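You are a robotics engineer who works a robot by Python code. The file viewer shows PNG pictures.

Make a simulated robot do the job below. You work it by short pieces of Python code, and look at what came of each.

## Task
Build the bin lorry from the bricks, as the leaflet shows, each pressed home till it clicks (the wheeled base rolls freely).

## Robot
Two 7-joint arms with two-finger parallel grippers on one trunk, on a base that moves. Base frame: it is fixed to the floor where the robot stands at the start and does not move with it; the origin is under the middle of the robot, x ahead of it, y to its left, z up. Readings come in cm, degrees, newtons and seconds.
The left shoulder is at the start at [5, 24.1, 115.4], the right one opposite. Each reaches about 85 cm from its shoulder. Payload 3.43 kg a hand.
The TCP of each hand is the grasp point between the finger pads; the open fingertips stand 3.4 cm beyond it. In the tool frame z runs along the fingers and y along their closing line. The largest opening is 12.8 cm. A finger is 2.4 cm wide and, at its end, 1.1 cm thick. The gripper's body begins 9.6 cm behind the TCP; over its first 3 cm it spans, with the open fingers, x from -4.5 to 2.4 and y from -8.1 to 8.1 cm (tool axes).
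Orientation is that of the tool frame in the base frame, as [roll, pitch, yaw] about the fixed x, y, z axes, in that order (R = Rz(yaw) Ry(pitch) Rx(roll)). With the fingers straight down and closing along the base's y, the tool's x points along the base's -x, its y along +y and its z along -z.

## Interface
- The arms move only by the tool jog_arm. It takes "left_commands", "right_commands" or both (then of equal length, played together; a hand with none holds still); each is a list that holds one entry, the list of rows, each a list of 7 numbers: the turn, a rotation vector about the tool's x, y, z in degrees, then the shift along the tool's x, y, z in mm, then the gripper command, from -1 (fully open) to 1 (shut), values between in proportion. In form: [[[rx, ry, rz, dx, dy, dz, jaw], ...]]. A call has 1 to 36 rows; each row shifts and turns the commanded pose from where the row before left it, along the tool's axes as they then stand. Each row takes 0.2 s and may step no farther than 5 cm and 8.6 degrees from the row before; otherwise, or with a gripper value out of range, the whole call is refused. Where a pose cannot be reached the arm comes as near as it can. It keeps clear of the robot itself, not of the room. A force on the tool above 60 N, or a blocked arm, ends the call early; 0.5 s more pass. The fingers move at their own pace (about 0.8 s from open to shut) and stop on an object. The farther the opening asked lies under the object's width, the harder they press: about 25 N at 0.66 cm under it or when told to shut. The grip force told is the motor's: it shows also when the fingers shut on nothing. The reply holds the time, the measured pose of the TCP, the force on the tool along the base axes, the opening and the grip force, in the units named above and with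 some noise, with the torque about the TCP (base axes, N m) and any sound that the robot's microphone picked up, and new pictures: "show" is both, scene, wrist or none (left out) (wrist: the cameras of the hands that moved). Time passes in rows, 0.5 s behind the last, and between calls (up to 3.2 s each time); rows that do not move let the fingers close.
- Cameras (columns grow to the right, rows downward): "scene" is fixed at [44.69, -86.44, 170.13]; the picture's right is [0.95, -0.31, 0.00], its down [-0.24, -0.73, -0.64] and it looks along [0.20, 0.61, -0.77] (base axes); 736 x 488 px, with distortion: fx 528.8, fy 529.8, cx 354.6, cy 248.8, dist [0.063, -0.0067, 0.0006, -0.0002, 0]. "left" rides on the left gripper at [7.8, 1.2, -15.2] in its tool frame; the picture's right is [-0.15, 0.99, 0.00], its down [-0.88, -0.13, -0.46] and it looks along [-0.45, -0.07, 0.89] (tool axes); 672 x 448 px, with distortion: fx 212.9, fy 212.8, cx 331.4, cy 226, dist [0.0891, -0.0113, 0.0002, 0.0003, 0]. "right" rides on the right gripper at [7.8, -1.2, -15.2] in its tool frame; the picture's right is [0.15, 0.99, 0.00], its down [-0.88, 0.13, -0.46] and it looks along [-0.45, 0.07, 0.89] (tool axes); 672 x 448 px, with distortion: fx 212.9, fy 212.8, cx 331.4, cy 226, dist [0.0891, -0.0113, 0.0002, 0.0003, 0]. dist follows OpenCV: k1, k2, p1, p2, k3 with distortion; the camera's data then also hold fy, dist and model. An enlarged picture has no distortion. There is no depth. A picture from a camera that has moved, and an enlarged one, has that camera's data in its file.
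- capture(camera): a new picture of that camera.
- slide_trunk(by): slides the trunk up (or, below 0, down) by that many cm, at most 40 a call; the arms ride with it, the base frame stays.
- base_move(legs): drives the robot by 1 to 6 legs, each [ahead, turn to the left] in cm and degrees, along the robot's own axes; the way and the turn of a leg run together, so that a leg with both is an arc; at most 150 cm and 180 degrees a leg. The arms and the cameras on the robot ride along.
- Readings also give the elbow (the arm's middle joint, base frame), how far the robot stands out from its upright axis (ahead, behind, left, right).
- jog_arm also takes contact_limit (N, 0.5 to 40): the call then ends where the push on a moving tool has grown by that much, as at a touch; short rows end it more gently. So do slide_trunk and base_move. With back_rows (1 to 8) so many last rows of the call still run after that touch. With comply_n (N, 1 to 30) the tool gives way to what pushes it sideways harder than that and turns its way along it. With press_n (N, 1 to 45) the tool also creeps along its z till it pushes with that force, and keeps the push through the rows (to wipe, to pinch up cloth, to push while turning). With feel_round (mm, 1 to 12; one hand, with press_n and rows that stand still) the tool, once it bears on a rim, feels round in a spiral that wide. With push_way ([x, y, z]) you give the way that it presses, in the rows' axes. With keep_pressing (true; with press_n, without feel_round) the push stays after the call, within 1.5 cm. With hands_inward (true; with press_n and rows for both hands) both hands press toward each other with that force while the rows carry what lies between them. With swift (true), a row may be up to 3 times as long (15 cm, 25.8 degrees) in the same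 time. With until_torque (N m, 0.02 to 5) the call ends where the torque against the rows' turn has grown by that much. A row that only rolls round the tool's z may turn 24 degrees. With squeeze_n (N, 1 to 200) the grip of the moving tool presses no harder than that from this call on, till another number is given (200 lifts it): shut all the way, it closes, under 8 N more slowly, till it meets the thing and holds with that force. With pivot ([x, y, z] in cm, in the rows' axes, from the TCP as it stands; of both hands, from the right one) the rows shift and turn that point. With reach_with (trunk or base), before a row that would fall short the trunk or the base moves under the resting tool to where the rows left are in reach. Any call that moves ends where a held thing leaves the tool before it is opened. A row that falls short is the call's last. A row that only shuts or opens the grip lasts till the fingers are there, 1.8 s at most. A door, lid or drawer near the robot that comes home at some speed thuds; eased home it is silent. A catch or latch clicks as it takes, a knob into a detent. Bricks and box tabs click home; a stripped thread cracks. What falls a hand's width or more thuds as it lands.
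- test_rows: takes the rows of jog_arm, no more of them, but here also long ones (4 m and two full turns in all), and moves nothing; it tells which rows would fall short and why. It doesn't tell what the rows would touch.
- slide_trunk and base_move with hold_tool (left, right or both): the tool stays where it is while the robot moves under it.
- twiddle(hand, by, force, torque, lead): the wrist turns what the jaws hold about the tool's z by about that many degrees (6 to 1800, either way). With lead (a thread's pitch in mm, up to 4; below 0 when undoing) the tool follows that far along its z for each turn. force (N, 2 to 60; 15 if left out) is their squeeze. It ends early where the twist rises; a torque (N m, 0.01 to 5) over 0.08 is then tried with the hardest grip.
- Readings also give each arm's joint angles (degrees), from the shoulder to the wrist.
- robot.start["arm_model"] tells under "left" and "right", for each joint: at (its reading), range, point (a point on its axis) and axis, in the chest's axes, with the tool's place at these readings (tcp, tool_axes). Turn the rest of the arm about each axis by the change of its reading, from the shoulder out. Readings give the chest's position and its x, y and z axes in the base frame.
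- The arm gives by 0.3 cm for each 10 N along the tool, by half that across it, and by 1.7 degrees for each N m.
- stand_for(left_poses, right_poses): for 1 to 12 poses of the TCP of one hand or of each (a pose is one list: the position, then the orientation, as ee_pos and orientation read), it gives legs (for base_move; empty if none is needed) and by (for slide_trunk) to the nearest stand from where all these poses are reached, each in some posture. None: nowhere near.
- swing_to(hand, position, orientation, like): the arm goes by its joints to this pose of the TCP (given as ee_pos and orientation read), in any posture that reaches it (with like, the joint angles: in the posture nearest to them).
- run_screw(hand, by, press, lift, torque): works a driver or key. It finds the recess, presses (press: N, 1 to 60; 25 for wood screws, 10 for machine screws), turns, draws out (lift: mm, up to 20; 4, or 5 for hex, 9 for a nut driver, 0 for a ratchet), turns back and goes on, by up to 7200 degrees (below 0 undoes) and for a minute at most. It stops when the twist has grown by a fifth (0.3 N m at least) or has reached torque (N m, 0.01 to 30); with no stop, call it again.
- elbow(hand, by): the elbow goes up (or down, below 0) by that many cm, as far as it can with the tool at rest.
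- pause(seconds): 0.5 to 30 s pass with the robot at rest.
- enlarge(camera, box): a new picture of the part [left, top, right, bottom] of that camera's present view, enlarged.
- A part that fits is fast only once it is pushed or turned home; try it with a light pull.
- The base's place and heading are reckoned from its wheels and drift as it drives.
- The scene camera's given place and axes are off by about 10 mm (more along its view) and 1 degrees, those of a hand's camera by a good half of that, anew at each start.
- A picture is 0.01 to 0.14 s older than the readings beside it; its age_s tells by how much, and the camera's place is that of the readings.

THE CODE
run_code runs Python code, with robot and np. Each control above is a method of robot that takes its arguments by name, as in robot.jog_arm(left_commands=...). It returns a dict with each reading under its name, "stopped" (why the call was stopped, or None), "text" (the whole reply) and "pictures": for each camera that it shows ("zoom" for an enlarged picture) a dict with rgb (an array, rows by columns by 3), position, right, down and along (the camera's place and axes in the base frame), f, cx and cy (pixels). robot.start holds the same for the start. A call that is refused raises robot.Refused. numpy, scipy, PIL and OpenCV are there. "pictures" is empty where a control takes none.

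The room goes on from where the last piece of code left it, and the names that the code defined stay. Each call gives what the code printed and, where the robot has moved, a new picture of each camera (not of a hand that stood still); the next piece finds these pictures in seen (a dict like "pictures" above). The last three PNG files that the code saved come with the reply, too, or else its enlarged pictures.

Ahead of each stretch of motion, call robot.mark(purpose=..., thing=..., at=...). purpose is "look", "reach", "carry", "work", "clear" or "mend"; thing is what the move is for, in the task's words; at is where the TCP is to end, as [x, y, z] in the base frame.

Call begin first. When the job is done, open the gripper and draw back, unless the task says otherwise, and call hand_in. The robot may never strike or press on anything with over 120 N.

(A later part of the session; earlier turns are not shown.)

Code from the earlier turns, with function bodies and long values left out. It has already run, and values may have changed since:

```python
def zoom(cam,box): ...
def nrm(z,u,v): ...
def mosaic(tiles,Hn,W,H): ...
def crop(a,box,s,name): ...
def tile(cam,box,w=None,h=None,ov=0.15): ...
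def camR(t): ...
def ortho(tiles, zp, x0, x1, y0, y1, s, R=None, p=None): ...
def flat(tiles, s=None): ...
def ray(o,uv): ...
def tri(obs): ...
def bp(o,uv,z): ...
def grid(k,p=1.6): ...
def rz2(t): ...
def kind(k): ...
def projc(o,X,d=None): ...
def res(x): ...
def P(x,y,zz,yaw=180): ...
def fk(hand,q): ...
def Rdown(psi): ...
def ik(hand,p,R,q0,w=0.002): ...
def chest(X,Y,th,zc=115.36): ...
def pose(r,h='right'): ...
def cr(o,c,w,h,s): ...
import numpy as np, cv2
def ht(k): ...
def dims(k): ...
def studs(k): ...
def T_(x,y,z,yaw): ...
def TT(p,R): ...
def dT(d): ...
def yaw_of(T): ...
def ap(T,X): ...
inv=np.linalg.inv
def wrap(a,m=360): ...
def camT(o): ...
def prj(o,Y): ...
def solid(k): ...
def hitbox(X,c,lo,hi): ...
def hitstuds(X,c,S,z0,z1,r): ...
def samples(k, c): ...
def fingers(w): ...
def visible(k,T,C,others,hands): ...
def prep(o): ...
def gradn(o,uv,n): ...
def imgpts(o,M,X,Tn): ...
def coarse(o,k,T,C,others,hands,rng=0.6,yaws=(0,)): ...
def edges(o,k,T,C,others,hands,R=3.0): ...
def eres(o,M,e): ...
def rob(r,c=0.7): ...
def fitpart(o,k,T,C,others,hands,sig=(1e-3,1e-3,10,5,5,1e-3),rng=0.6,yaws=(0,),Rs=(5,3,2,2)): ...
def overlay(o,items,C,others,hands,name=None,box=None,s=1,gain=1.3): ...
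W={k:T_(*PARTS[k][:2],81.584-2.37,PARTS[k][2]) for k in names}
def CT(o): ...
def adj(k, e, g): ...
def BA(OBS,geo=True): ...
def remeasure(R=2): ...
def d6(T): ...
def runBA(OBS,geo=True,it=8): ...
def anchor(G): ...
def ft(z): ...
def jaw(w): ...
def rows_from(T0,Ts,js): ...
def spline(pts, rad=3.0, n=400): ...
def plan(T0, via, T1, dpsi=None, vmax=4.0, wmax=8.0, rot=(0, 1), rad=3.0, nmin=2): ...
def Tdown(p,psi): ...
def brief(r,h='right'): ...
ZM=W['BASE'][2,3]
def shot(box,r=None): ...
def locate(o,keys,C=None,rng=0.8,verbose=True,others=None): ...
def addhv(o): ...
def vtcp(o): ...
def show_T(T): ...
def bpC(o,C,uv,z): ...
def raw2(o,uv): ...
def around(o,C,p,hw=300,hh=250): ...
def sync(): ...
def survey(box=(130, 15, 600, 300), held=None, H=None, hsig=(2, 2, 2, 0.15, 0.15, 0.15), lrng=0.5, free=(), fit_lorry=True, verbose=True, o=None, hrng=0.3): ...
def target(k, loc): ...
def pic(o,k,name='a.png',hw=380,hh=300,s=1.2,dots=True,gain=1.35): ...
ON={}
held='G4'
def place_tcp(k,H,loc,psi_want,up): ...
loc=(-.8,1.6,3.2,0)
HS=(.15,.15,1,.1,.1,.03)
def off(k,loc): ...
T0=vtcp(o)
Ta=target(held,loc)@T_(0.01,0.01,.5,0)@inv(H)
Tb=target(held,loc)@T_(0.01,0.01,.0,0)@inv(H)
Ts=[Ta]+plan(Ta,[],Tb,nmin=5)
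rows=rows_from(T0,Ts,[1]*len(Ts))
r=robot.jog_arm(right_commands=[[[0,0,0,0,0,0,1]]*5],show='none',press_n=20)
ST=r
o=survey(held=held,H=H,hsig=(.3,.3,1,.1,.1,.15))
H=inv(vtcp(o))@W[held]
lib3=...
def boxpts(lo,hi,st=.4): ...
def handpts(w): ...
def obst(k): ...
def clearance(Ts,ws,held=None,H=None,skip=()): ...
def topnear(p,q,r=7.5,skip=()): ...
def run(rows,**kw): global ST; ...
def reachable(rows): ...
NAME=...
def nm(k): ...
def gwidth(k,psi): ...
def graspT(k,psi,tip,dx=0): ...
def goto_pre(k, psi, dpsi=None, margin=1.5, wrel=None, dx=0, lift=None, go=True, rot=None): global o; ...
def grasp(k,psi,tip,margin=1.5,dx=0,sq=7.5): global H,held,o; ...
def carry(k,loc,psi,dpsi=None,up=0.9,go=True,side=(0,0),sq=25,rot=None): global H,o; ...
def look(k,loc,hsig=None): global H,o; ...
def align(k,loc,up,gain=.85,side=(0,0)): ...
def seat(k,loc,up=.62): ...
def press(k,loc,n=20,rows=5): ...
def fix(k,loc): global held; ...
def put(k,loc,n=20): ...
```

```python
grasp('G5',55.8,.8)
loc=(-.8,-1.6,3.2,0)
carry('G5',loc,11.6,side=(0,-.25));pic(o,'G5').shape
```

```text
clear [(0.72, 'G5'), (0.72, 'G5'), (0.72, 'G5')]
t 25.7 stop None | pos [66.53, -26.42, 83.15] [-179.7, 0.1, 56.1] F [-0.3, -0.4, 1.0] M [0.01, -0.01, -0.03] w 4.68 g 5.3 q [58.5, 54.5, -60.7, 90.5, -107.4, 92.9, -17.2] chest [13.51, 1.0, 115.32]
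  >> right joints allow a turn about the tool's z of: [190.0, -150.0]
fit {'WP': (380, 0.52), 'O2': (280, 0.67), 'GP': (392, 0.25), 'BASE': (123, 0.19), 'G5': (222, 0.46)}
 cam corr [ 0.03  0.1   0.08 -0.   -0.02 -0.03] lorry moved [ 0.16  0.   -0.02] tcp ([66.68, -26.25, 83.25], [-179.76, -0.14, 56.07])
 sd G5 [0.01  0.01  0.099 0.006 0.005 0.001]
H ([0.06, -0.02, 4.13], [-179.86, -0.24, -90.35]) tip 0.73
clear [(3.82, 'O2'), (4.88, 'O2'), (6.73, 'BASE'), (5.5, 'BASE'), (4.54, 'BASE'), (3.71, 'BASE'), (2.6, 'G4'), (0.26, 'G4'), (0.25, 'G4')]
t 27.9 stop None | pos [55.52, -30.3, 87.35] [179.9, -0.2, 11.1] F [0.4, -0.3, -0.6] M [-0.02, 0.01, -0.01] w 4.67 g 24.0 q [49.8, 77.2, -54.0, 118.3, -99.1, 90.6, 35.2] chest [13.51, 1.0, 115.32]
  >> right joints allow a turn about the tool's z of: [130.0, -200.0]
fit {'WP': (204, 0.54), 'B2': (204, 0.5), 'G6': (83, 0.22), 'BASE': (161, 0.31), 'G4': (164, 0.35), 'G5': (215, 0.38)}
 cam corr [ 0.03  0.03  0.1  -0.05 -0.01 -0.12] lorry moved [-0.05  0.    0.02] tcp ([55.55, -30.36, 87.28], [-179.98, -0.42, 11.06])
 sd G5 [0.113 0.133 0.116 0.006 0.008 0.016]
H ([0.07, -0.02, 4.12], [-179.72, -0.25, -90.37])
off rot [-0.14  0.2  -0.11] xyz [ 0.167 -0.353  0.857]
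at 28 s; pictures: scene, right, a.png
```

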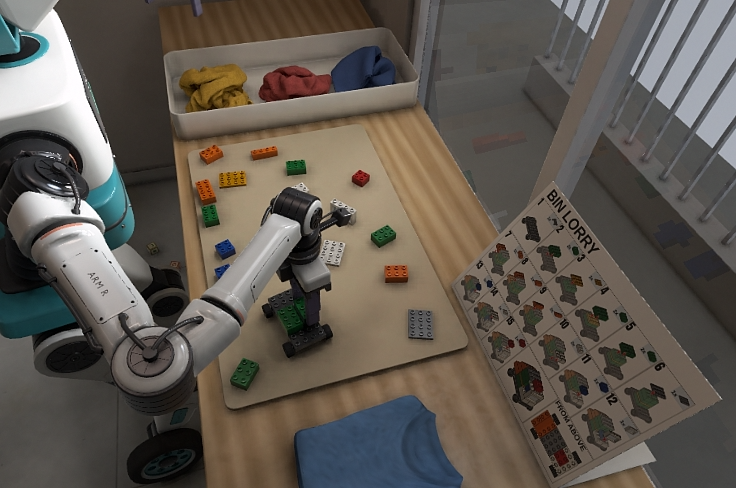

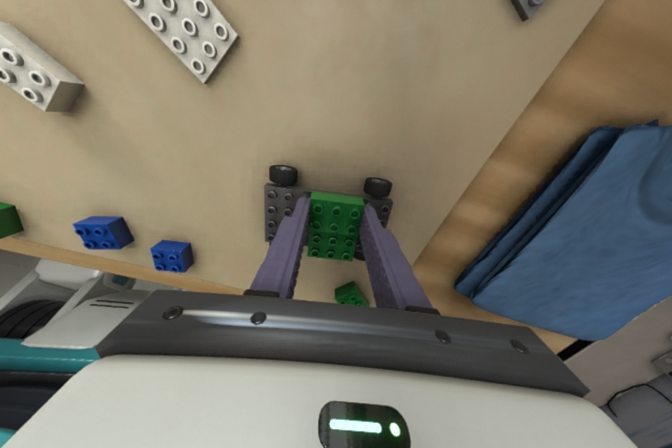

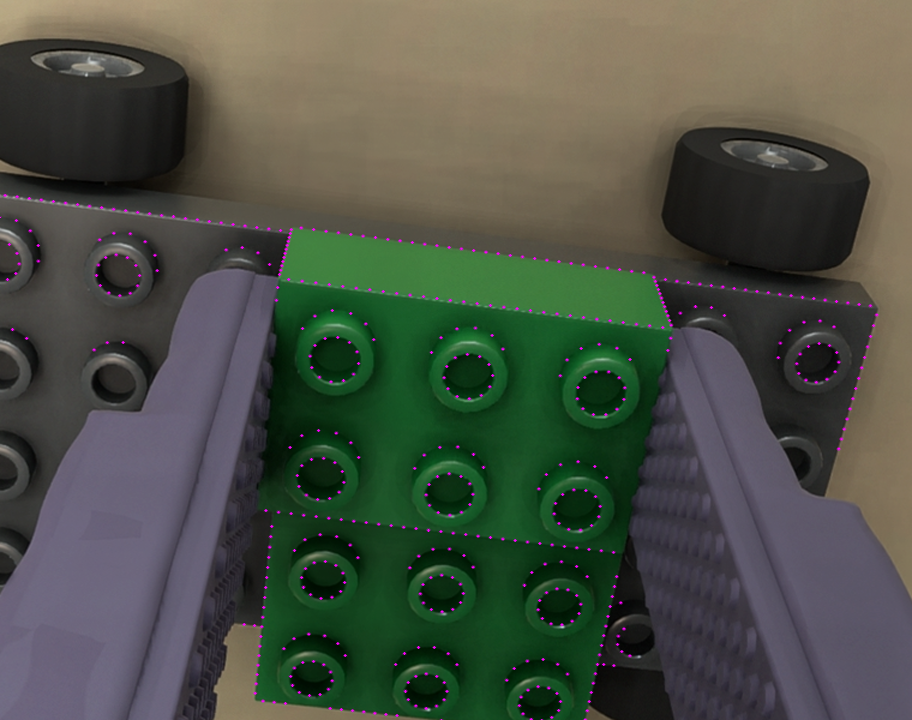

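```python
def nudge(k,loc,up=.62,side=(0,0),gain=.8):
    T0,Ta,Tb=align(k,loc,up,gain,side);Ts=plan(T0,[],Ta,nmin=2);run(rows_from(T0,Ts,[1]*len(Ts)));return look(k,loc)
def place(k,loc,n=20,tol=.13):
    d=d6(inv(target(k,loc))@W[k])
    if np.hypot(d[3],d[4])>tol: d=nudge(k,loc)
    if np.hypot(d[3],d[4])>tol+.05: print('still off');return False
    return put(k,loc,n)
def seat(k,loc,up=None):
    zz_=d6(inv(target(k,loc))@W[k])[5];T0,Ta,Tb=align(k,loc,max(.55,zz_-.15) if up is None else up)
    Ts=[Ta]+plan(Ta,[],Tb@T_(0,0,.05,0),nmin=5)
    robot.mark(purpose='work',thing=nm(k),at=Tb[:3,3].round(1).tolist());run(rows_from(T0,Ts,[1]*len(Ts)),contact_limit=4)
    return look(k,loc)
place('G5',loc);pic(o,'G5').shape
```

```text
t 28.5 stop None | pos [55.18, -30.71, 87.09] [-179.8, 0.1, 11.2] F [-0.2, 0.6, -0.2] M [0.02, -0.04, 0.03] w 4.67 g 25.1 q [49.5, 77.9, -54.0, 118.2, -98.4, 90.2, 34.5] chest [13.51, 1.0, 115.32]
  >> right joints allow a turn about the tool's z of: [130.0, -200.0]
fit {'WP': (191, 0.44), 'B2': (205, 0.58), 'G6': (94, 0.38), 'BASE': (239, 0.47), 'G4': (135, 0.27), 'G5': (214, 0.29)}
 cam corr [ 0.09  0.03  0.07  0.08 -0.11 -0.09] lorry moved [-0.08  0.01  0.  ] tcp ([55.31, -30.62, 87.2], [-179.74, 0.0, 11.11])
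 sd G5 [0.11  0.132 0.111 0.005 0.007 0.016]
H ([0.07, -0.02, 4.1], [-179.63, -0.26, -90.38])
off rot [ 0.37 -0.02  0.04] xyz [-0.024 -0.04   0.78 ]
t 30.1 stop stopped in row 5 (right hand): the force on the tool changed by as much as was asked; the commanded pose now lies on the row's line, as far along as the tool got | pos [55.11, -30.72, 86.79] [180.0, -0.3, 11.2] F [0.9, -0.2, 0.4] M [-0.03, 0.01, 0.03] w 4.67 g 24.6 q [48.9, 78.1, -54.3, 118.7, -99.3, 89.3, 34.9] chest [13.5, 1.0, 115.32]
  >> right joints allow a turn about the tool's z of: [130.0, -200.0]
  >> stopped in row 5 (right hand): the force on the tool changed by as much as was asked; the commanded pose now lies on the row's line, as far along as the tool got
fit {'WP': (187, 0.48), 'B2': (205, 0.51), 'G6': (96, 0.43), 'BASE': (241, 0.52), 'G4': (146, 0.31), 'G5': (228, 0.29)}
 cam corr [ 0.05  0.02  0.12 -0.15 -0.   -0.07] lorry moved [-0.04 -0.   -0.01] tcp ([55.25, -30.58, 86.78], [-179.99, -0.39, 11.13])
 sd G5 [0.11  0.13  0.106 0.005 0.007 0.015]
H ([0.07, -0.02, 4.11], [-179.59, -0.27, -90.39])
off rot [0.02 0.27 0.1 ] xyz [ 0.007 -0.006  0.362]
t 31.3 stop None | pos [55.2, -30.72, 86.43] [-179.9, -0.3, 11.2] F [-3.5, -0.3, 20.3] M [0.08, 0.21, 0.01] w 4.67 g 24.4 q [48.3, 77.8, -54.5, 118.1, -99.7, 88.8, 34.6] chest [13.43, 1.14, 115.21]
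  >> right joints allow a turn about the tool's z of: [130.0, -200.0]
  >> heard: click
fit {'WP': (182, 0.48), 'B2': (205, 0.49), 'G6': (60, 0.09), 'BASE': (197, 0.36), 'G4': (147, 0.32), 'G5': (199, 0.24)}
 cam corr [ 0.08 -0.09  0.1  -0.22 -0.01 -0.09] lorry moved [ 0.09  0.03 -0.  ] tcp ([55.24, -30.56, 86.45], [-179.87, -0.45, 11.1])
 sd G5 [0.181 0.197 0.135 0.007 0.012 0.019]
H ([0.07, -0.02, 4.1], [-179.63, -0.25, -90.4])
off rot [-0.1   0.13 -0.01] xyz [ 0.006 -0.006  0.039]
G5 is home
at 31 s; pictures: scene, right, a.png
```

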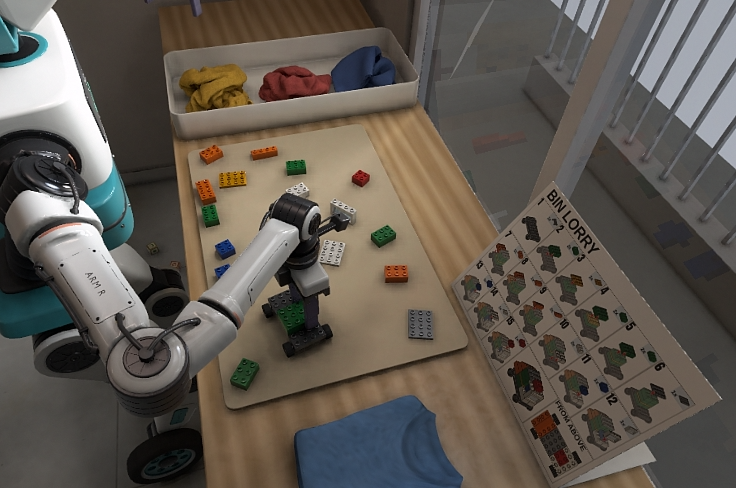

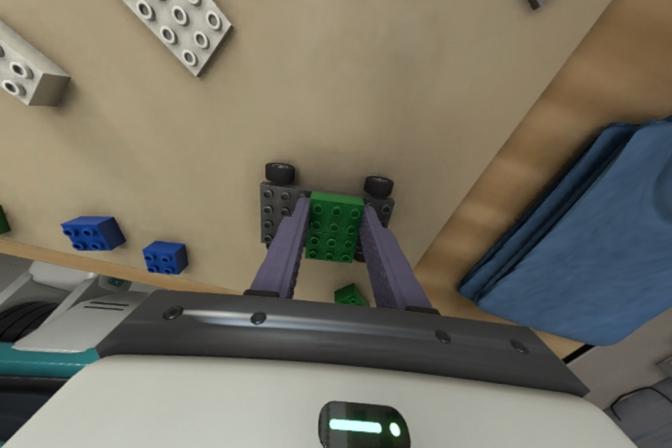

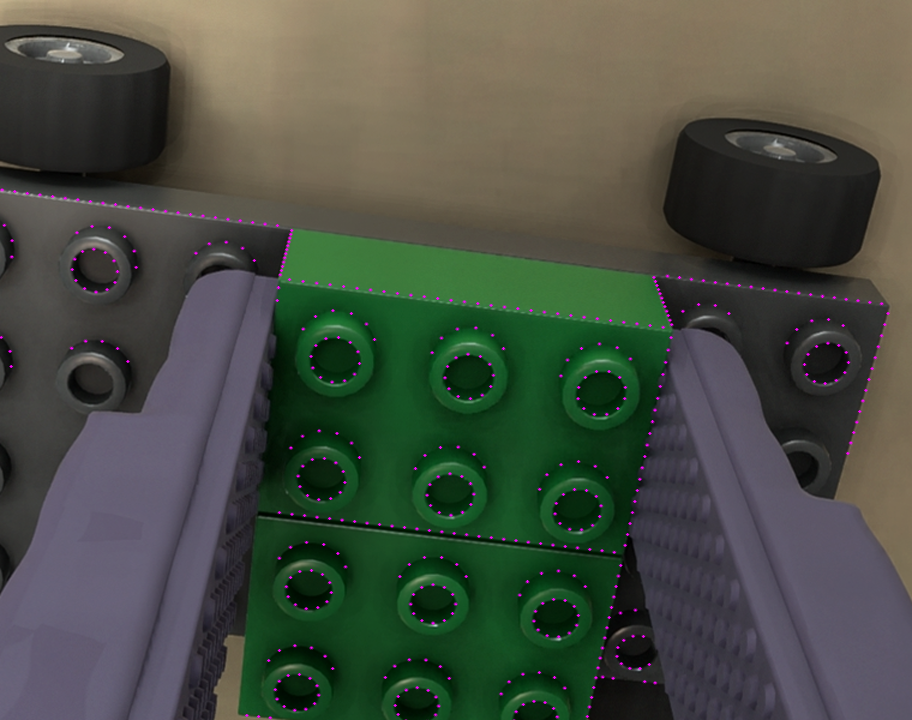

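```python
src=open('lib3.py').read()
a=src.index('def goto_pre');b=src.index('def grasp(')
g=src[a:b].replace("rows=([[0,0,0,0,0,0,jaw(wrel)]] if wrel else [])+","relax=max(0,ST['right_force'][2]-1.5)*.45\n    rows=([[0,0,0,0,0,-relax,jaw(wrel)],[0,0,0,0,0,0,jaw(wrel)]] if wrel else [])+")
exec(g)
goto_pre('YP',-7.2,wrel=6.3);pic(o,'YP').shape
```

```text
clear [(1.01, 'G5'), (2.88, 'G5'), (2.76, 'G5'), (4.04, 'G5'), (4.84, 'BASE'), (7.03, 'W2'), (5.79, 'W2'), (5.99, 'W2'), (5.46, 'W2'), (5.96, 'W2'), (5.74, 'YP'), (4.27, 'YP'), (3.79, 'YP'), (2.53, 'YP'), (1.59, 'YP')]
t 35.2 stop None | pos [48.29, 14.22, 84.83] [-179.8, -0.1, -6.9] F [0.4, 0.3, -0.2] M [-0.01, -0.01, 0.01] w 6.27 g 0.1 q [71.6, -0.8, -83.7, 91.5, -108.5, 96.5, 105.1] chest [13.44, 1.0, 115.2]
  >> right joints allow a turn about the tool's z of: [70.0, -280.0]
fit {'O1': (161, 0.26), 'SL': (216, 0.66), 'O4': (206, 0.46), 'G2': (93, 0.65), 'W2': (174, 0.47), 'B1': (203, 0.66), 'B2': (80, 0.79), 'YP': (368, 0.32)}
 cam corr [-0.   -0.05  0.08  0.04  0.09  0.05] lorry moved [-0. -0.  0.] tcp ([48.28, 14.28, 84.89], [-179.75, -0.15, -6.93])
 sd YP [0.01  0.01  0.058 0.004 0.005 0.001]
part ([48.54, 14.46, 79.12], [0.0, -0.0, 172.81])
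at 35 s; pictures: scene, right, a.png
```

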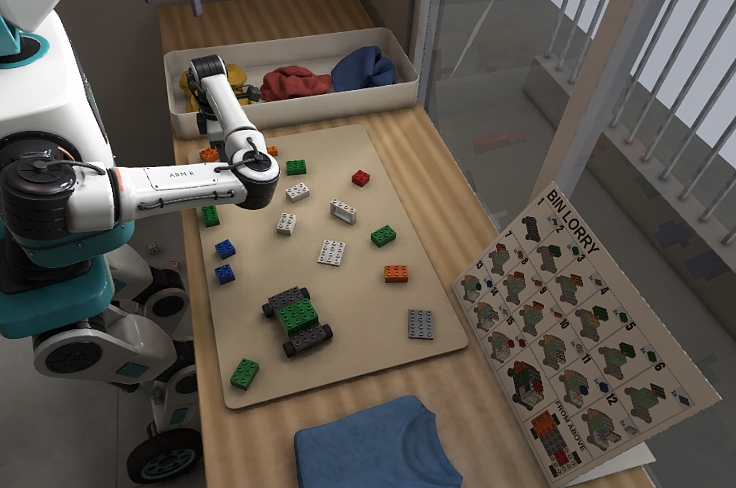

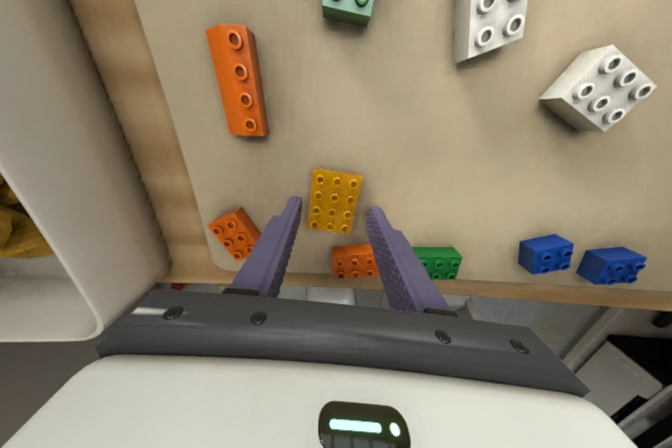

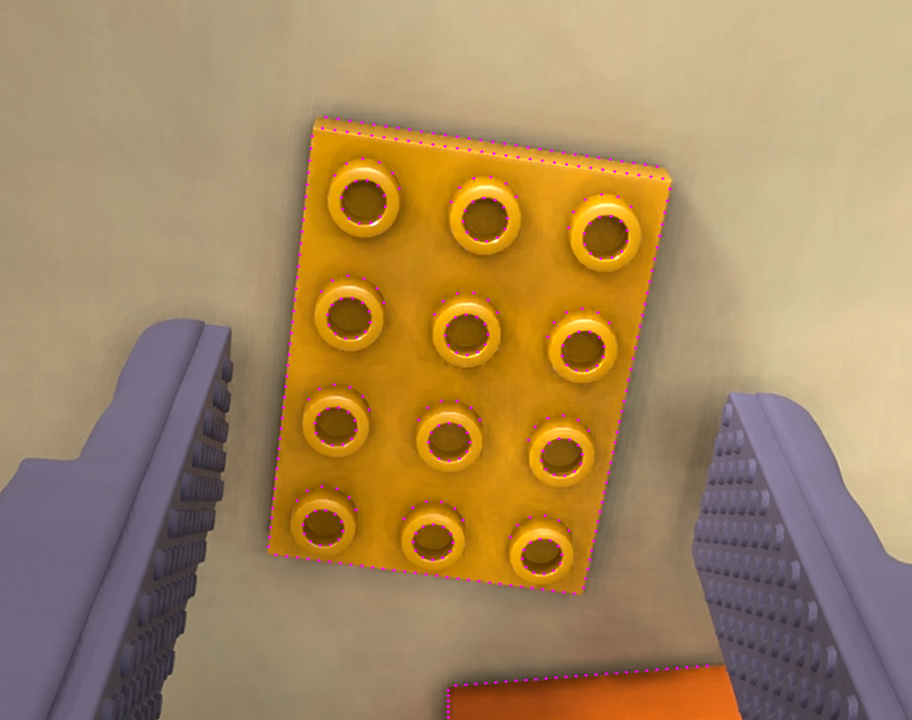

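```python
a=src.index('def grasp(');b=src.index('def carry(')
exec(src[a:b].replace("wo=gwidth(k,psi)+margin\n","wo=gwidth(k,psi)+margin\n    e_=T0[:2,3]-T1[:2,3];T1[:2,3]+=np.clip(.4*e_,-.12,.12)\n"))
grasp('YP',-7.2,.17)
loc=(-.8,0,5.12,90)
carry('YP',loc,11.6);pic(o,'YP').shape
```

```text
clear [(1.13, 'YP'), (0.69, 'YP'), (0.63, 'YP')]
t 37.5 stop None | pos [48.68, 14.4, 82.72] [179.6, 0.0, -7.4] F [-0.1, 0.0, 0.3] M [0.02, 0.01, -0.04] w 4.74 g 7.0 q [70.0, -1.2, -85.5, 89.2, -110.0, 94.6, 104.2] chest [13.44, 0.99, 115.2]
  >> right joints allow a turn about the tool's z of: [80.0, -280.0]
fit {'O1': (190, 0.39), 'SL': (210, 0.41), 'O4': (128, 0.7), 'G2': (135, 0.63), 'W1': (87, 1.01), 'B1': (200, 0.59), 'YP': (329, 0.42)}
 cam corr [ 0.01  0.01  0.07 -0.01  0.17 -0.1 ] lorry moved [-0. -0.  0.] tcp ([48.53, 14.38, 82.74], [179.69, -0.04, -7.4])
 sd YP [0.01  0.01  0.057 0.004 0.004 0.001]
H ([0.01, -0.02, 3.62], [179.69, 0.04, 179.2]) tip 0.22
clear [(1.8, 'O4'), (3.2, 'O4'), (3.81, 'O4'), (4.57, 'O4'), (5.3, 'G2'), (4.65, 'W2'), (4.8, 'W2'), (5.29, 'W2'), (6.68, 'B1'), (5.52, 'BASE'), (4.13, 'BASE'), (2.6, 'G5'), (2.21, 'G5'), (1.54, 'G5'), (0.45, 'G4')]
t 41.0 stop None | pos [53.7, -30.92, 88.38] [179.6, 0.4, 10.8] F [-1.0, -0.1, -0.5] M [0.01, -0.04, -0.01] w 4.68 g 24.1 q [69.5, 82.1, -74.8, 121.9, -95.2, 87.4, 36.8] chest [13.51, 1.16, 115.33]
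  >> right joints allow a turn about the tool's z of: [130.0, -200.0]
fit {'WP': (125, 0.69), 'B2': (210, 0.32), 'G6': (222, 0.31), 'BASE': (311, 0.37), 'G5': (30, 0.11), 'YP': (329, 0.36)}
 cam corr [ 0.11 -0.04  0.16 -0.09 -0.13 -0.09] lorry moved [-0.01 -0.04 -0.04] tcp ([53.74, -30.77, 88.38], [179.77, 0.15, 10.77])
 sd YP [0.124 0.106 0.062 0.006 0.003 0.013]
H ([0.02, -0.02, 3.6], [179.7, 0.04, 179.19])
off rot [-0.09 -0.19  0.09] xyz [ 0.043 -0.116  0.542]
at 41 s; pictures: scene, right, a.png
```

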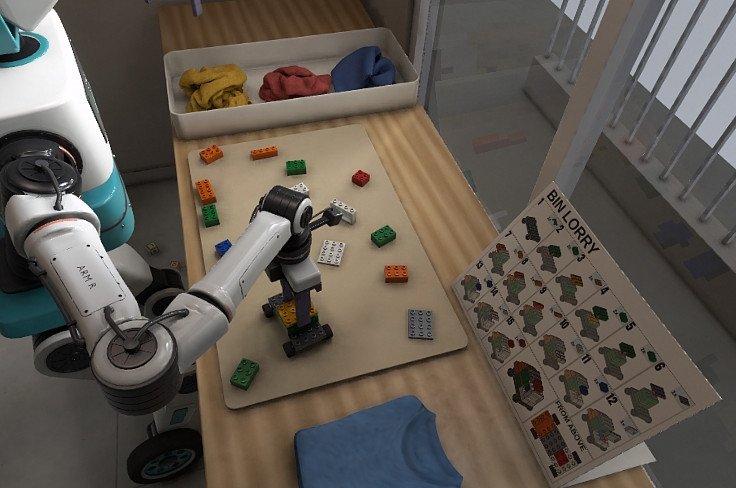

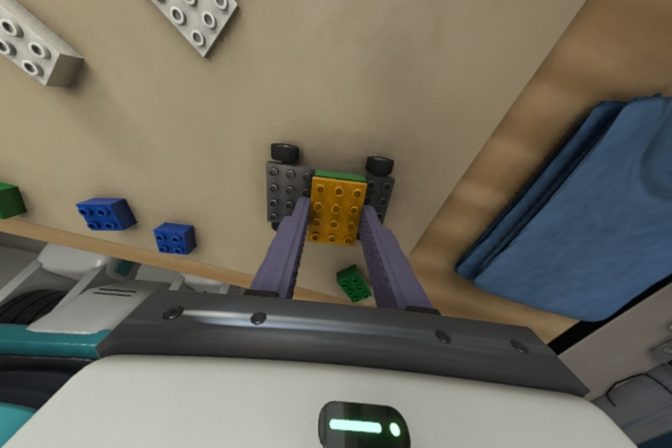

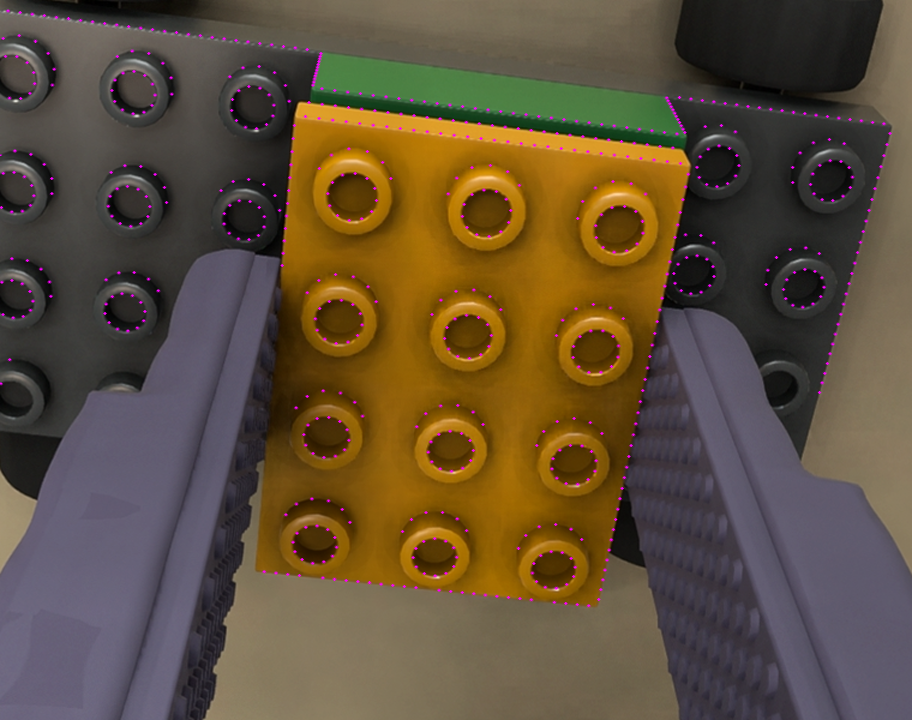

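```python
place('YP',loc,n=26);pic(o,'YP').shape
```

```text
t 42.7 stop stopped in row 6 (right hand): the force on the tool changed by as much as was asked; the commanded pose now lies on the row's line, as far along as the tool got | pos [53.79, -30.9, 88.22] [179.7, 0.2, 10.7] F [-0.5, -0.3, 0.3] M [-0.03, 0.0, 0.0] w 4.68 g 25.0 q [69.3, 82.0, -74.8, 121.4, -95.3, 87.2, 36.5] chest [13.5, 1.17, 115.32]
  >> right joints allow a turn about the tool's z of: [130.0, -200.0]
  >> stopped in row 6 (right hand): the force on the tool changed by as much as was asked; the commanded pose now lies on the row's line, as far along as the tool got
fit {'WP': (134, 0.59), 'B2': (210, 0.39), 'G6': (214, 0.26), 'BASE': (300, 0.35), 'G5': (20, 0.13), 'YP': (313, 0.36)}
 cam corr [ 0.1   0.02  0.15  0.03 -0.14 -0.05] lorry moved [ 0. -0. -0.] tcp ([53.94, -30.86, 88.26], [179.76, 0.1, 10.69])
 sd YP [0.126 0.106 0.063 0.007 0.003 0.014]
H ([0.02, -0.02, 3.6], [179.7, 0.04, 179.18])
off rot [-0.09 -0.14  0.01] xyz [-0.13   0.013  0.425]
not seated
at 43 s; pictures: scene, a.png
```

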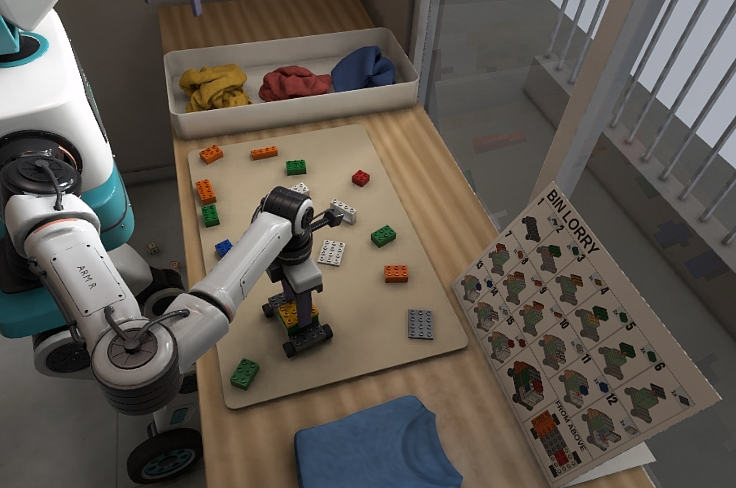

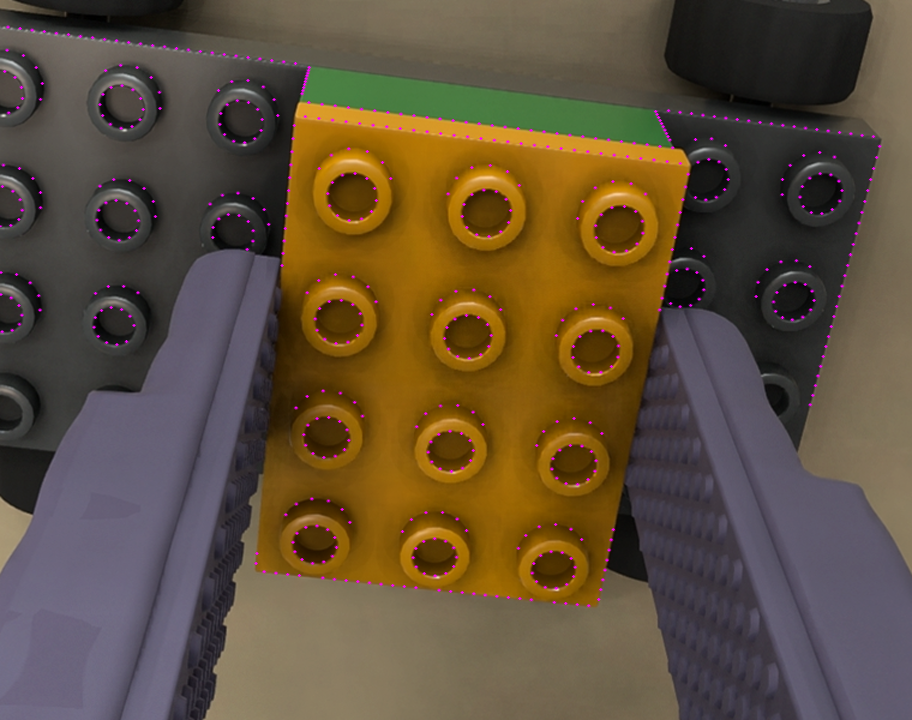

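```python
def slide_in(k,loc,gain=1.0):
    zz_=d6(inv(target(k,loc))@W[k])[5];T0,Ta,Tb=align(k,loc,zz_,gain)
    Ts=plan(T0,[],Ta,nmin=2)+plan(Ta,[],Tb@T_(0,0,.05,0),nmin=5)
    robot.mark(purpose='work',thing=nm(k),at=Tb[:3,3].round(1).tolist());run(rows_from(T0,Ts,[1]*len(Ts)),contact_limit=4)
    return look(k,loc)
d=slide_in('YP',loc)
if np.hypot(d[3],d[4])<.07 and d[5]<.41: press('YP',loc,26)
pic(o,'YP').shape
```

```text
t 44.3 stop stopped in row 6 (right hand): the force on the tool changed by as much as was asked; the commanded pose now lies on the row's line, as far along as the tool got | pos [53.62, -30.92, 88.13] [179.6, -0.2, 10.8] F [0.3, 0.2, -0.5] M [0.02, 0.04, 0.0] w 4.68 g 24.4 q [69.0, 82.4, -74.8, 122.1, -95.8, 86.8, 36.7] chest [13.51, 1.17, 115.32]
  >> right joints allow a turn about the tool's z of: [130.0, -200.0]
  >> stopped in row 6 (right hand): the force on the tool changed by as much as was asked; the commanded pose now lies on the row's line, as far along as the tool got
fit {'WP': (127, 0.62), 'B2': (210, 0.36), 'G6': (212, 0.28), 'BASE': (306, 0.39), 'G5': (36, 0.13), 'YP': (322, 0.36)}
 cam corr [ 0.02 -0.01  0.08 -0.04 -0.01 -0.08] lorry moved [ 0.03 -0.06 -0.01] tcp ([53.79, -30.93, 88.2], [179.5, -0.24, 10.75])
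 sd YP [0.125 0.106 0.06  0.006 0.003 0.014]
H ([0.02, -0.02, 3.6], [179.69, 0.04, 179.2])
off rot [0.16 0.19 0.02] xyz [0.008 0.    0.361]
t 45.6 stop None | pos [53.65, -30.71, 88.16] [179.5, -0.3, 10.8] F [-6.5, -1.0, 27.3] M [-0.04, 0.27, -0.01] w 4.68 g 24.6 q [68.6, 82.1, -74.8, 121.8, -96.0, 86.6, 36.8] chest [13.33, 1.08, 115.35]
  >> right joints allow a turn about the tool's z of: [130.0, -200.0]
fit {'WP': (126, 0.5), 'B2': (210, 0.36), 'G6': (202, 0.27), 'BASE': (299, 0.37), 'G5': (39, 0.17), 'YP': (323, 0.35)}
 cam corr [-0.03 -0.    0.19 -0.01 -0.05 -0.05] lorry moved [-0.01  0.17  0.  ] tcp ([53.75, -30.76, 88.13], [179.46, -0.38, 10.75])
 sd YP [0.181 0.14  0.063 0.008 0.004 0.016]
H ([0.02, -0.02, 3.59], [179.68, 0.08, 179.21])
off rot [0.17 0.29 0.01] xyz [0.003 0.002 0.299]
NOT HOME?
at 46 s; pictures: scene, a.png
```

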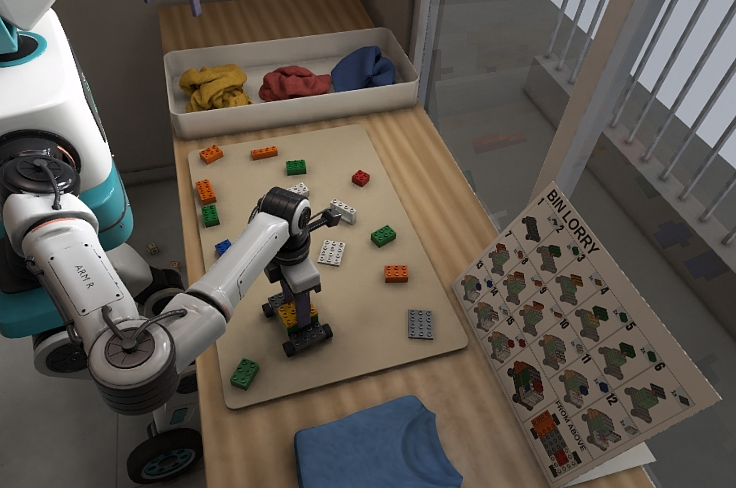

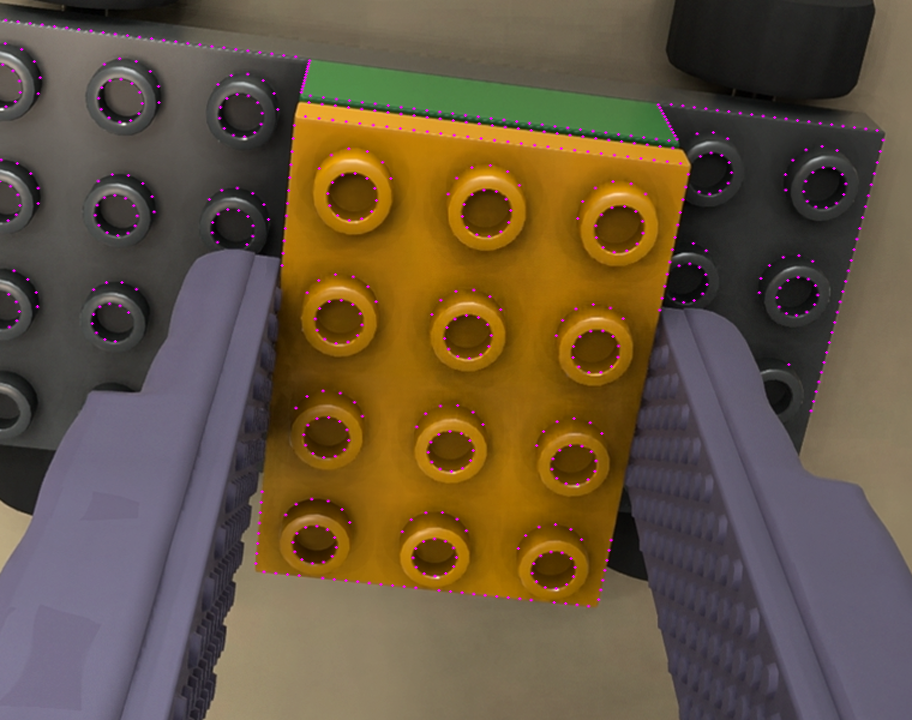

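```python
press('YP',loc,38);pic(o,'YP').shape
```

```text
t 47.0 stop None | pos [53.66, -30.73, 87.7] [179.7, -0.5, 11.0] F [-7.1, -1.3, 38.7] M [-0.02, 0.21, 0.22] w 4.68 g 24.9 q [68.0, 82.1, -74.9, 121.5, -96.3, 85.6, 36.2] chest [13.25, 1.03, 115.39]
  >> right joints allow a turn about the tool's z of: [130.0, -210.0]
fit {'WP': (125, 0.64), 'B2': (210, 0.39), 'G6': (176, 0.32), 'BASE': (289, 0.35), 'G5': (23, 0.13), 'YP': (323, 0.5)}
 cam corr [ 0.04  0.01  0.04 -0.03 -0.07 -0.17] lorry moved [-0.05  0.03  0.  ] tcp ([53.78, -30.74, 87.75], [179.79, -0.62, 10.97])
 sd YP [0.185 0.141 0.066 0.008 0.004 0.017]
H ([-0.03, -0.02, 3.35], [-179.92, 0.47, 179.62])
off rot [ 0.24  0.14 -0.12] xyz [0.002 0.001 0.154]
NOT HOME?
at 47 s; pictures: scene, right, a.png
```

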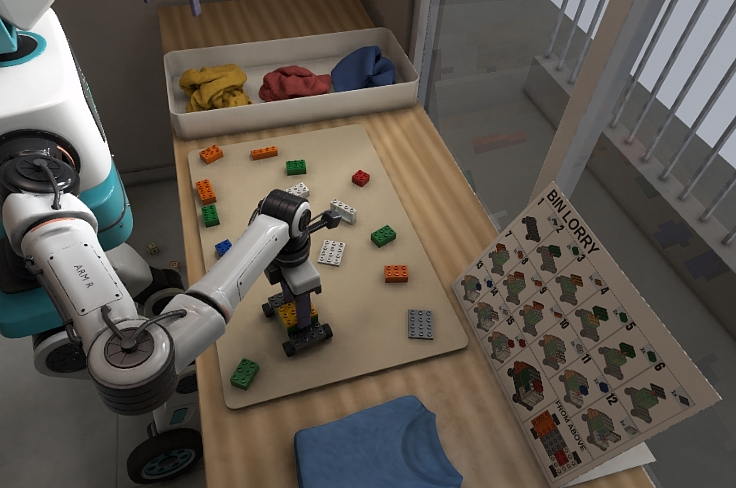

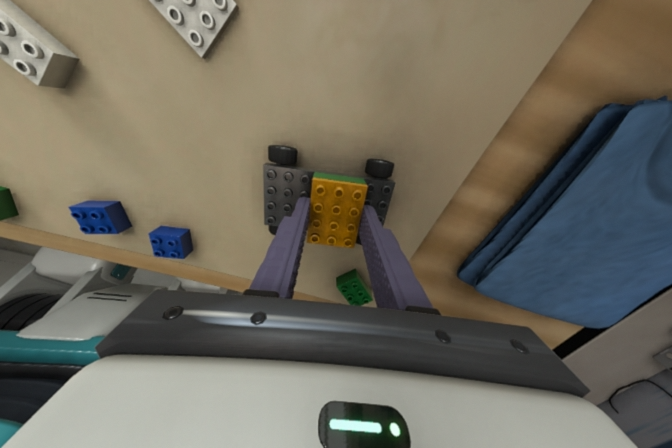

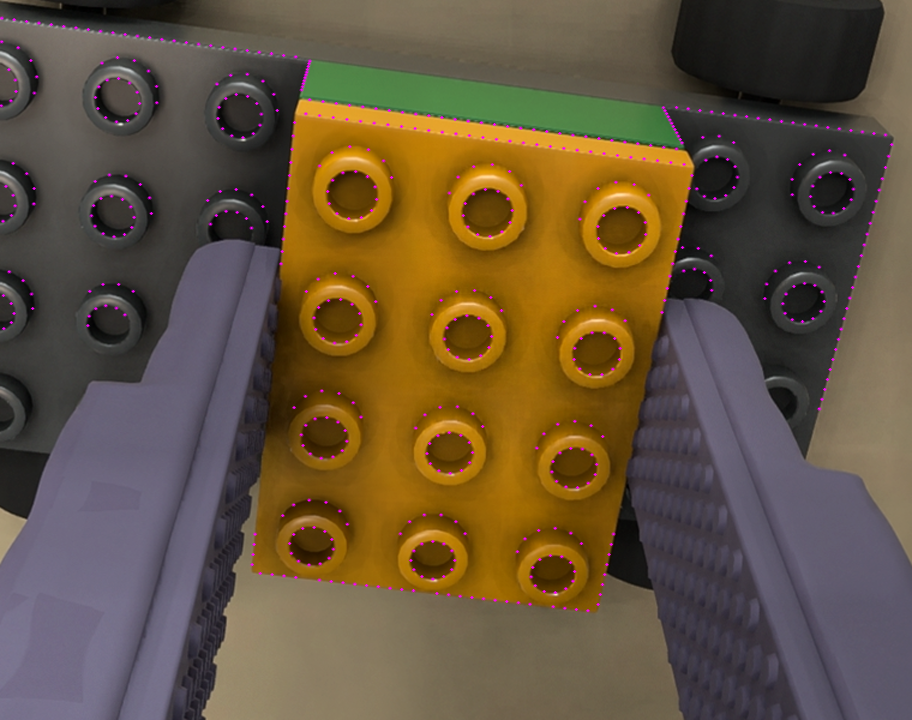

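```python
def tips_over(k,loc,wrel,w=2.4,gap=.45,at=(0,0),psi=None):
    # let go, rise and bring the fingertips over the part's studs
    global o
    T0=vtcp(o);relax=max(0,ST['right_force'][2]-1.5)*.42
    c=ap(W['BASE'],np.array([loc[0]+at[0],loc[1]+at[1],0]));zt=W[k][2,3]+ht(k)+.45+gap+3.4
    ps=yaw_of(W['BASE']);ps=ps+90*round(wrap(yaw_of(T0)-ps)/90);T1=Tdown([c[0],c[1],zt],ps)
    Tm=T0.copy();Tm[2,3]=zt-.1
    rows=[[0,0,0,0,0,-relax,jaw(wrel)],[0,0,0,0,0,0,jaw(wrel)]]+rows_from(T0,[Tm,T1],[jaw(wrel),jaw(wrel)])+[[0,0,0,0,0,0,jaw(w)]]
    robot.mark(purpose='work',thing=nm(k),at=T1[:3,3].round(1).tolist());run(rows)
    o=survey(free=(k,),hsig=(1,1,1,.1,.1,.15),hrng=.2);off(k,loc);print('tcp on lorry',show_T(inv(W['BASE'])@vtcp(o)))
def tip_press(k,loc,n,w=2.4,rows=6):
    global o
    run([[0,0,0,0,0,0,jaw(w)]]*rows,press_n=n);ck='click' in ST['text']
    o=survey(free=(k,),hsig=(1,1,1,.1,.1,.3),hrng=.2);d=off(k,loc);print('tcp on lorry',show_T(inv(W['BASE'])@vtcp(o)),'tip over stud top',round((inv(W['BASE'])@vtcp(o))[2,3]-3.4-loc[2]-ht(k)-.43,2))
    if ck and d[5]<.13: fix(k,loc)
    else: print('NOT HOME?')
    return ck
held=None
tips_over('YP',loc,5.8);pic(o,'YP').shape
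```

```text
t 48.9 stop None | pos [53.74, -31.0, 89.21] [-179.8, 0.5, 11.2] F [0.5, -0.3, 0.4] M [-0.01, 0.01, -0.02] w 2.37 g 0.1 q [69.5, 82.2, -73.0, 121.2, -93.6, 88.9, 35.5] chest [13.55, 1.07, 115.32]
  >> right joints allow a turn about the tool's z of: [130.0, -200.0]
fit {'WP': (138, 0.49), 'B1': (44, 0.73), 'B2': (210, 0.52), 'G6': (108, 0.34), 'BASE': (374, 0.31), 'G5': (27, 0.18), 'YP': (122, 0.37)}
 cam corr [-0.04  0.1   0.14  0.02  0.02 -0.07] lorry moved [-0.23 -0.58 -0.09] tcp ([53.91, -30.93, 89.29], [-179.82, 0.43, 11.14])
 sd YP [0.713 0.291 0.234 0.023 0.02  0.039]
off rot [ 0.26  1.44 -0.15] xyz [-0.045 -0.406  0.28 ]
tcp on lorry ([-0.45, 0.01, 10.17], [-179.75, 0.44, -90.1])
at 49 s; pictures: scene, right, a.png
```

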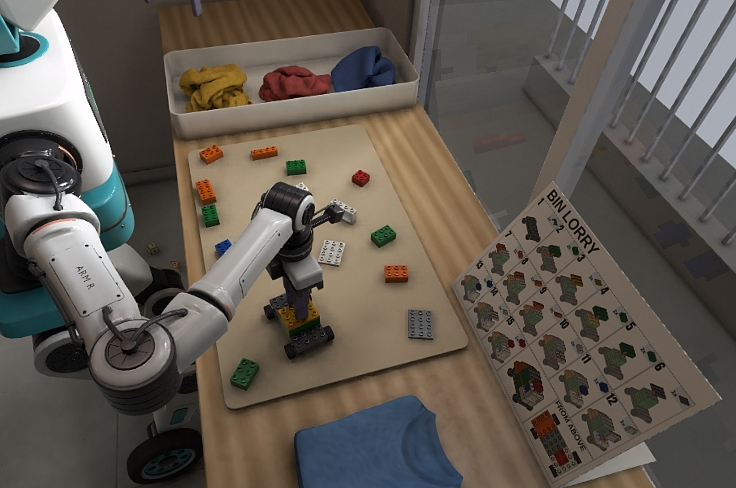

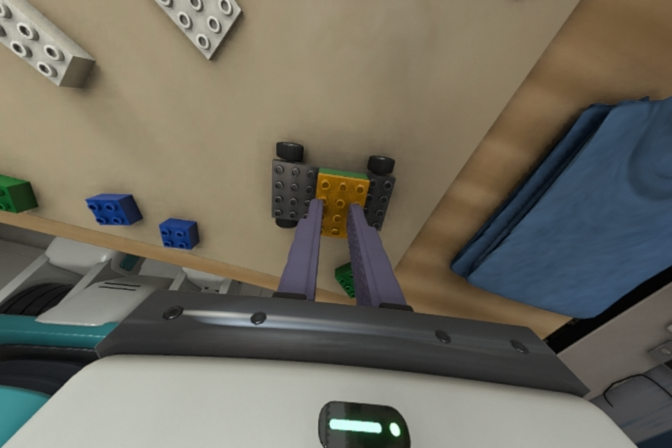

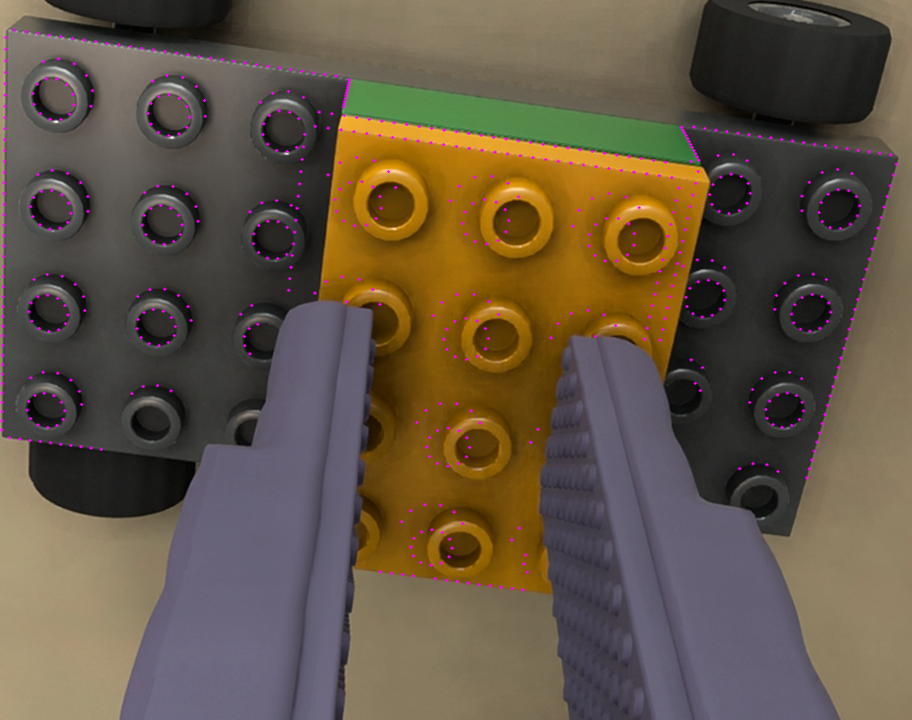

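```python
s2=open('lib2.py').read().replace("if uselor: L0_=best[1];W['BASE']=L0_;sync()","""if uselor:
            L0_=best[1];W['BASE']=L0_;sync()
            for k in free:
                if W[k][2,3]>ZM+2.5: W[k]=L0_@inv(Lstart)@W[k]""").replace("lrng=0.5,","lrng=0.59,")
open('lib2.py','w').write(s2);exec(s2)
W['YP']=target('YP',loc)@T_(0,0,.15,0)
o=survey(o=o,free=('YP',),hsig=(1,1,1,.1,.1,.15),hrng=.2);off('YP',loc)
def tip_down(k,loc,at=(0,0),w=2.4,gap=.2):
    T0=vtcp(o);c=ap(W['BASE'],np.array([loc[0]+at[0],loc[1]+at[1],0]));T1=T0.copy();T1[:3,3]=[c[0],c[1],W[k][2,3]+ht(k)+.43+gap+3.4]
    Ts=plan(T0,[],T1,nmin=2);return rows_from(T0,Ts,[jaw(w)]*len(Ts))
run(tip_down('YP',loc))
tip_press('YP',loc,45,rows=7);pic(o,'YP').shape
```

```text
fit {'WP': (138, 0.48), 'B1': (44, 0.73), 'B2': (210, 0.53), 'G6': (108, 0.34), 'BASE': (379, 0.31), 'G5': (23, 0.18), 'YP': (219, 0.46)}
 cam corr [-0.04  0.1   0.14  0.02  0.01 -0.07] lorry moved [ 0.  0. -0.] tcp ([53.91, -30.93, 89.29], [-179.82, 0.43, 11.14])
 sd YP [0.431 0.209 0.128 0.019 0.014 0.024]
off rot [ 0.75  0.1  -0.11] xyz [-0.003  0.002  0.167]
t 49.6 stop None | pos [53.81, -31.39, 89.06] [-179.8, 0.5, 11.2] F [-0.2, -1.3, -0.6] M [0.03, 0.01, 0.0] w 2.37 g 0.1 q [69.2, 82.5, -73.2, 120.9, -93.8, 88.4, 35.0] chest [13.55, 1.07, 115.32]
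  >> right joints allow a turn about the tool's z of: [130.0, -200.0]
t 51.1 stop None | pos [53.75, -31.08, 88.96] [179.9, -0.2, 11.2] F [-5.7, -0.5, 45.5] M [-0.06, 0.29, 0.0] w 2.37 g 0.0 q [68.2, 82.5, -73.2, 121.0, -94.8, 87.4, 35.1] chest [13.31, 1.3, 115.37]
  >> right joints allow a turn about the tool's z of: [130.0, -200.0]
  >> heard: click
fit {'WP': (136, 0.55), 'B2': (210, 0.45), 'G6': (111, 0.43), 'BASE': (381, 0.36), 'G5': (21, 0.19), 'YP': (189, 0.48)}
 cam corr [-0.03 -0.02  0.06 -0.02 -0.   -0.01] lorry moved [-0.02  0.12  0.  ] tcp ([53.88, -31.06, 88.81], [179.86, -0.29, 11.1])
 sd YP [0.453 0.214 0.136 0.02  0.014 0.025]
off rot [ 0.69  0.47 -0.01] xyz [-0.008  0.006  0.034]
tcp on lorry ([-0.7, 0.07, 9.69], [179.93, -0.29, -90.13]) tip over stud top 0.1
YP is home
at 51 s; pictures: scene, right, a.png
```

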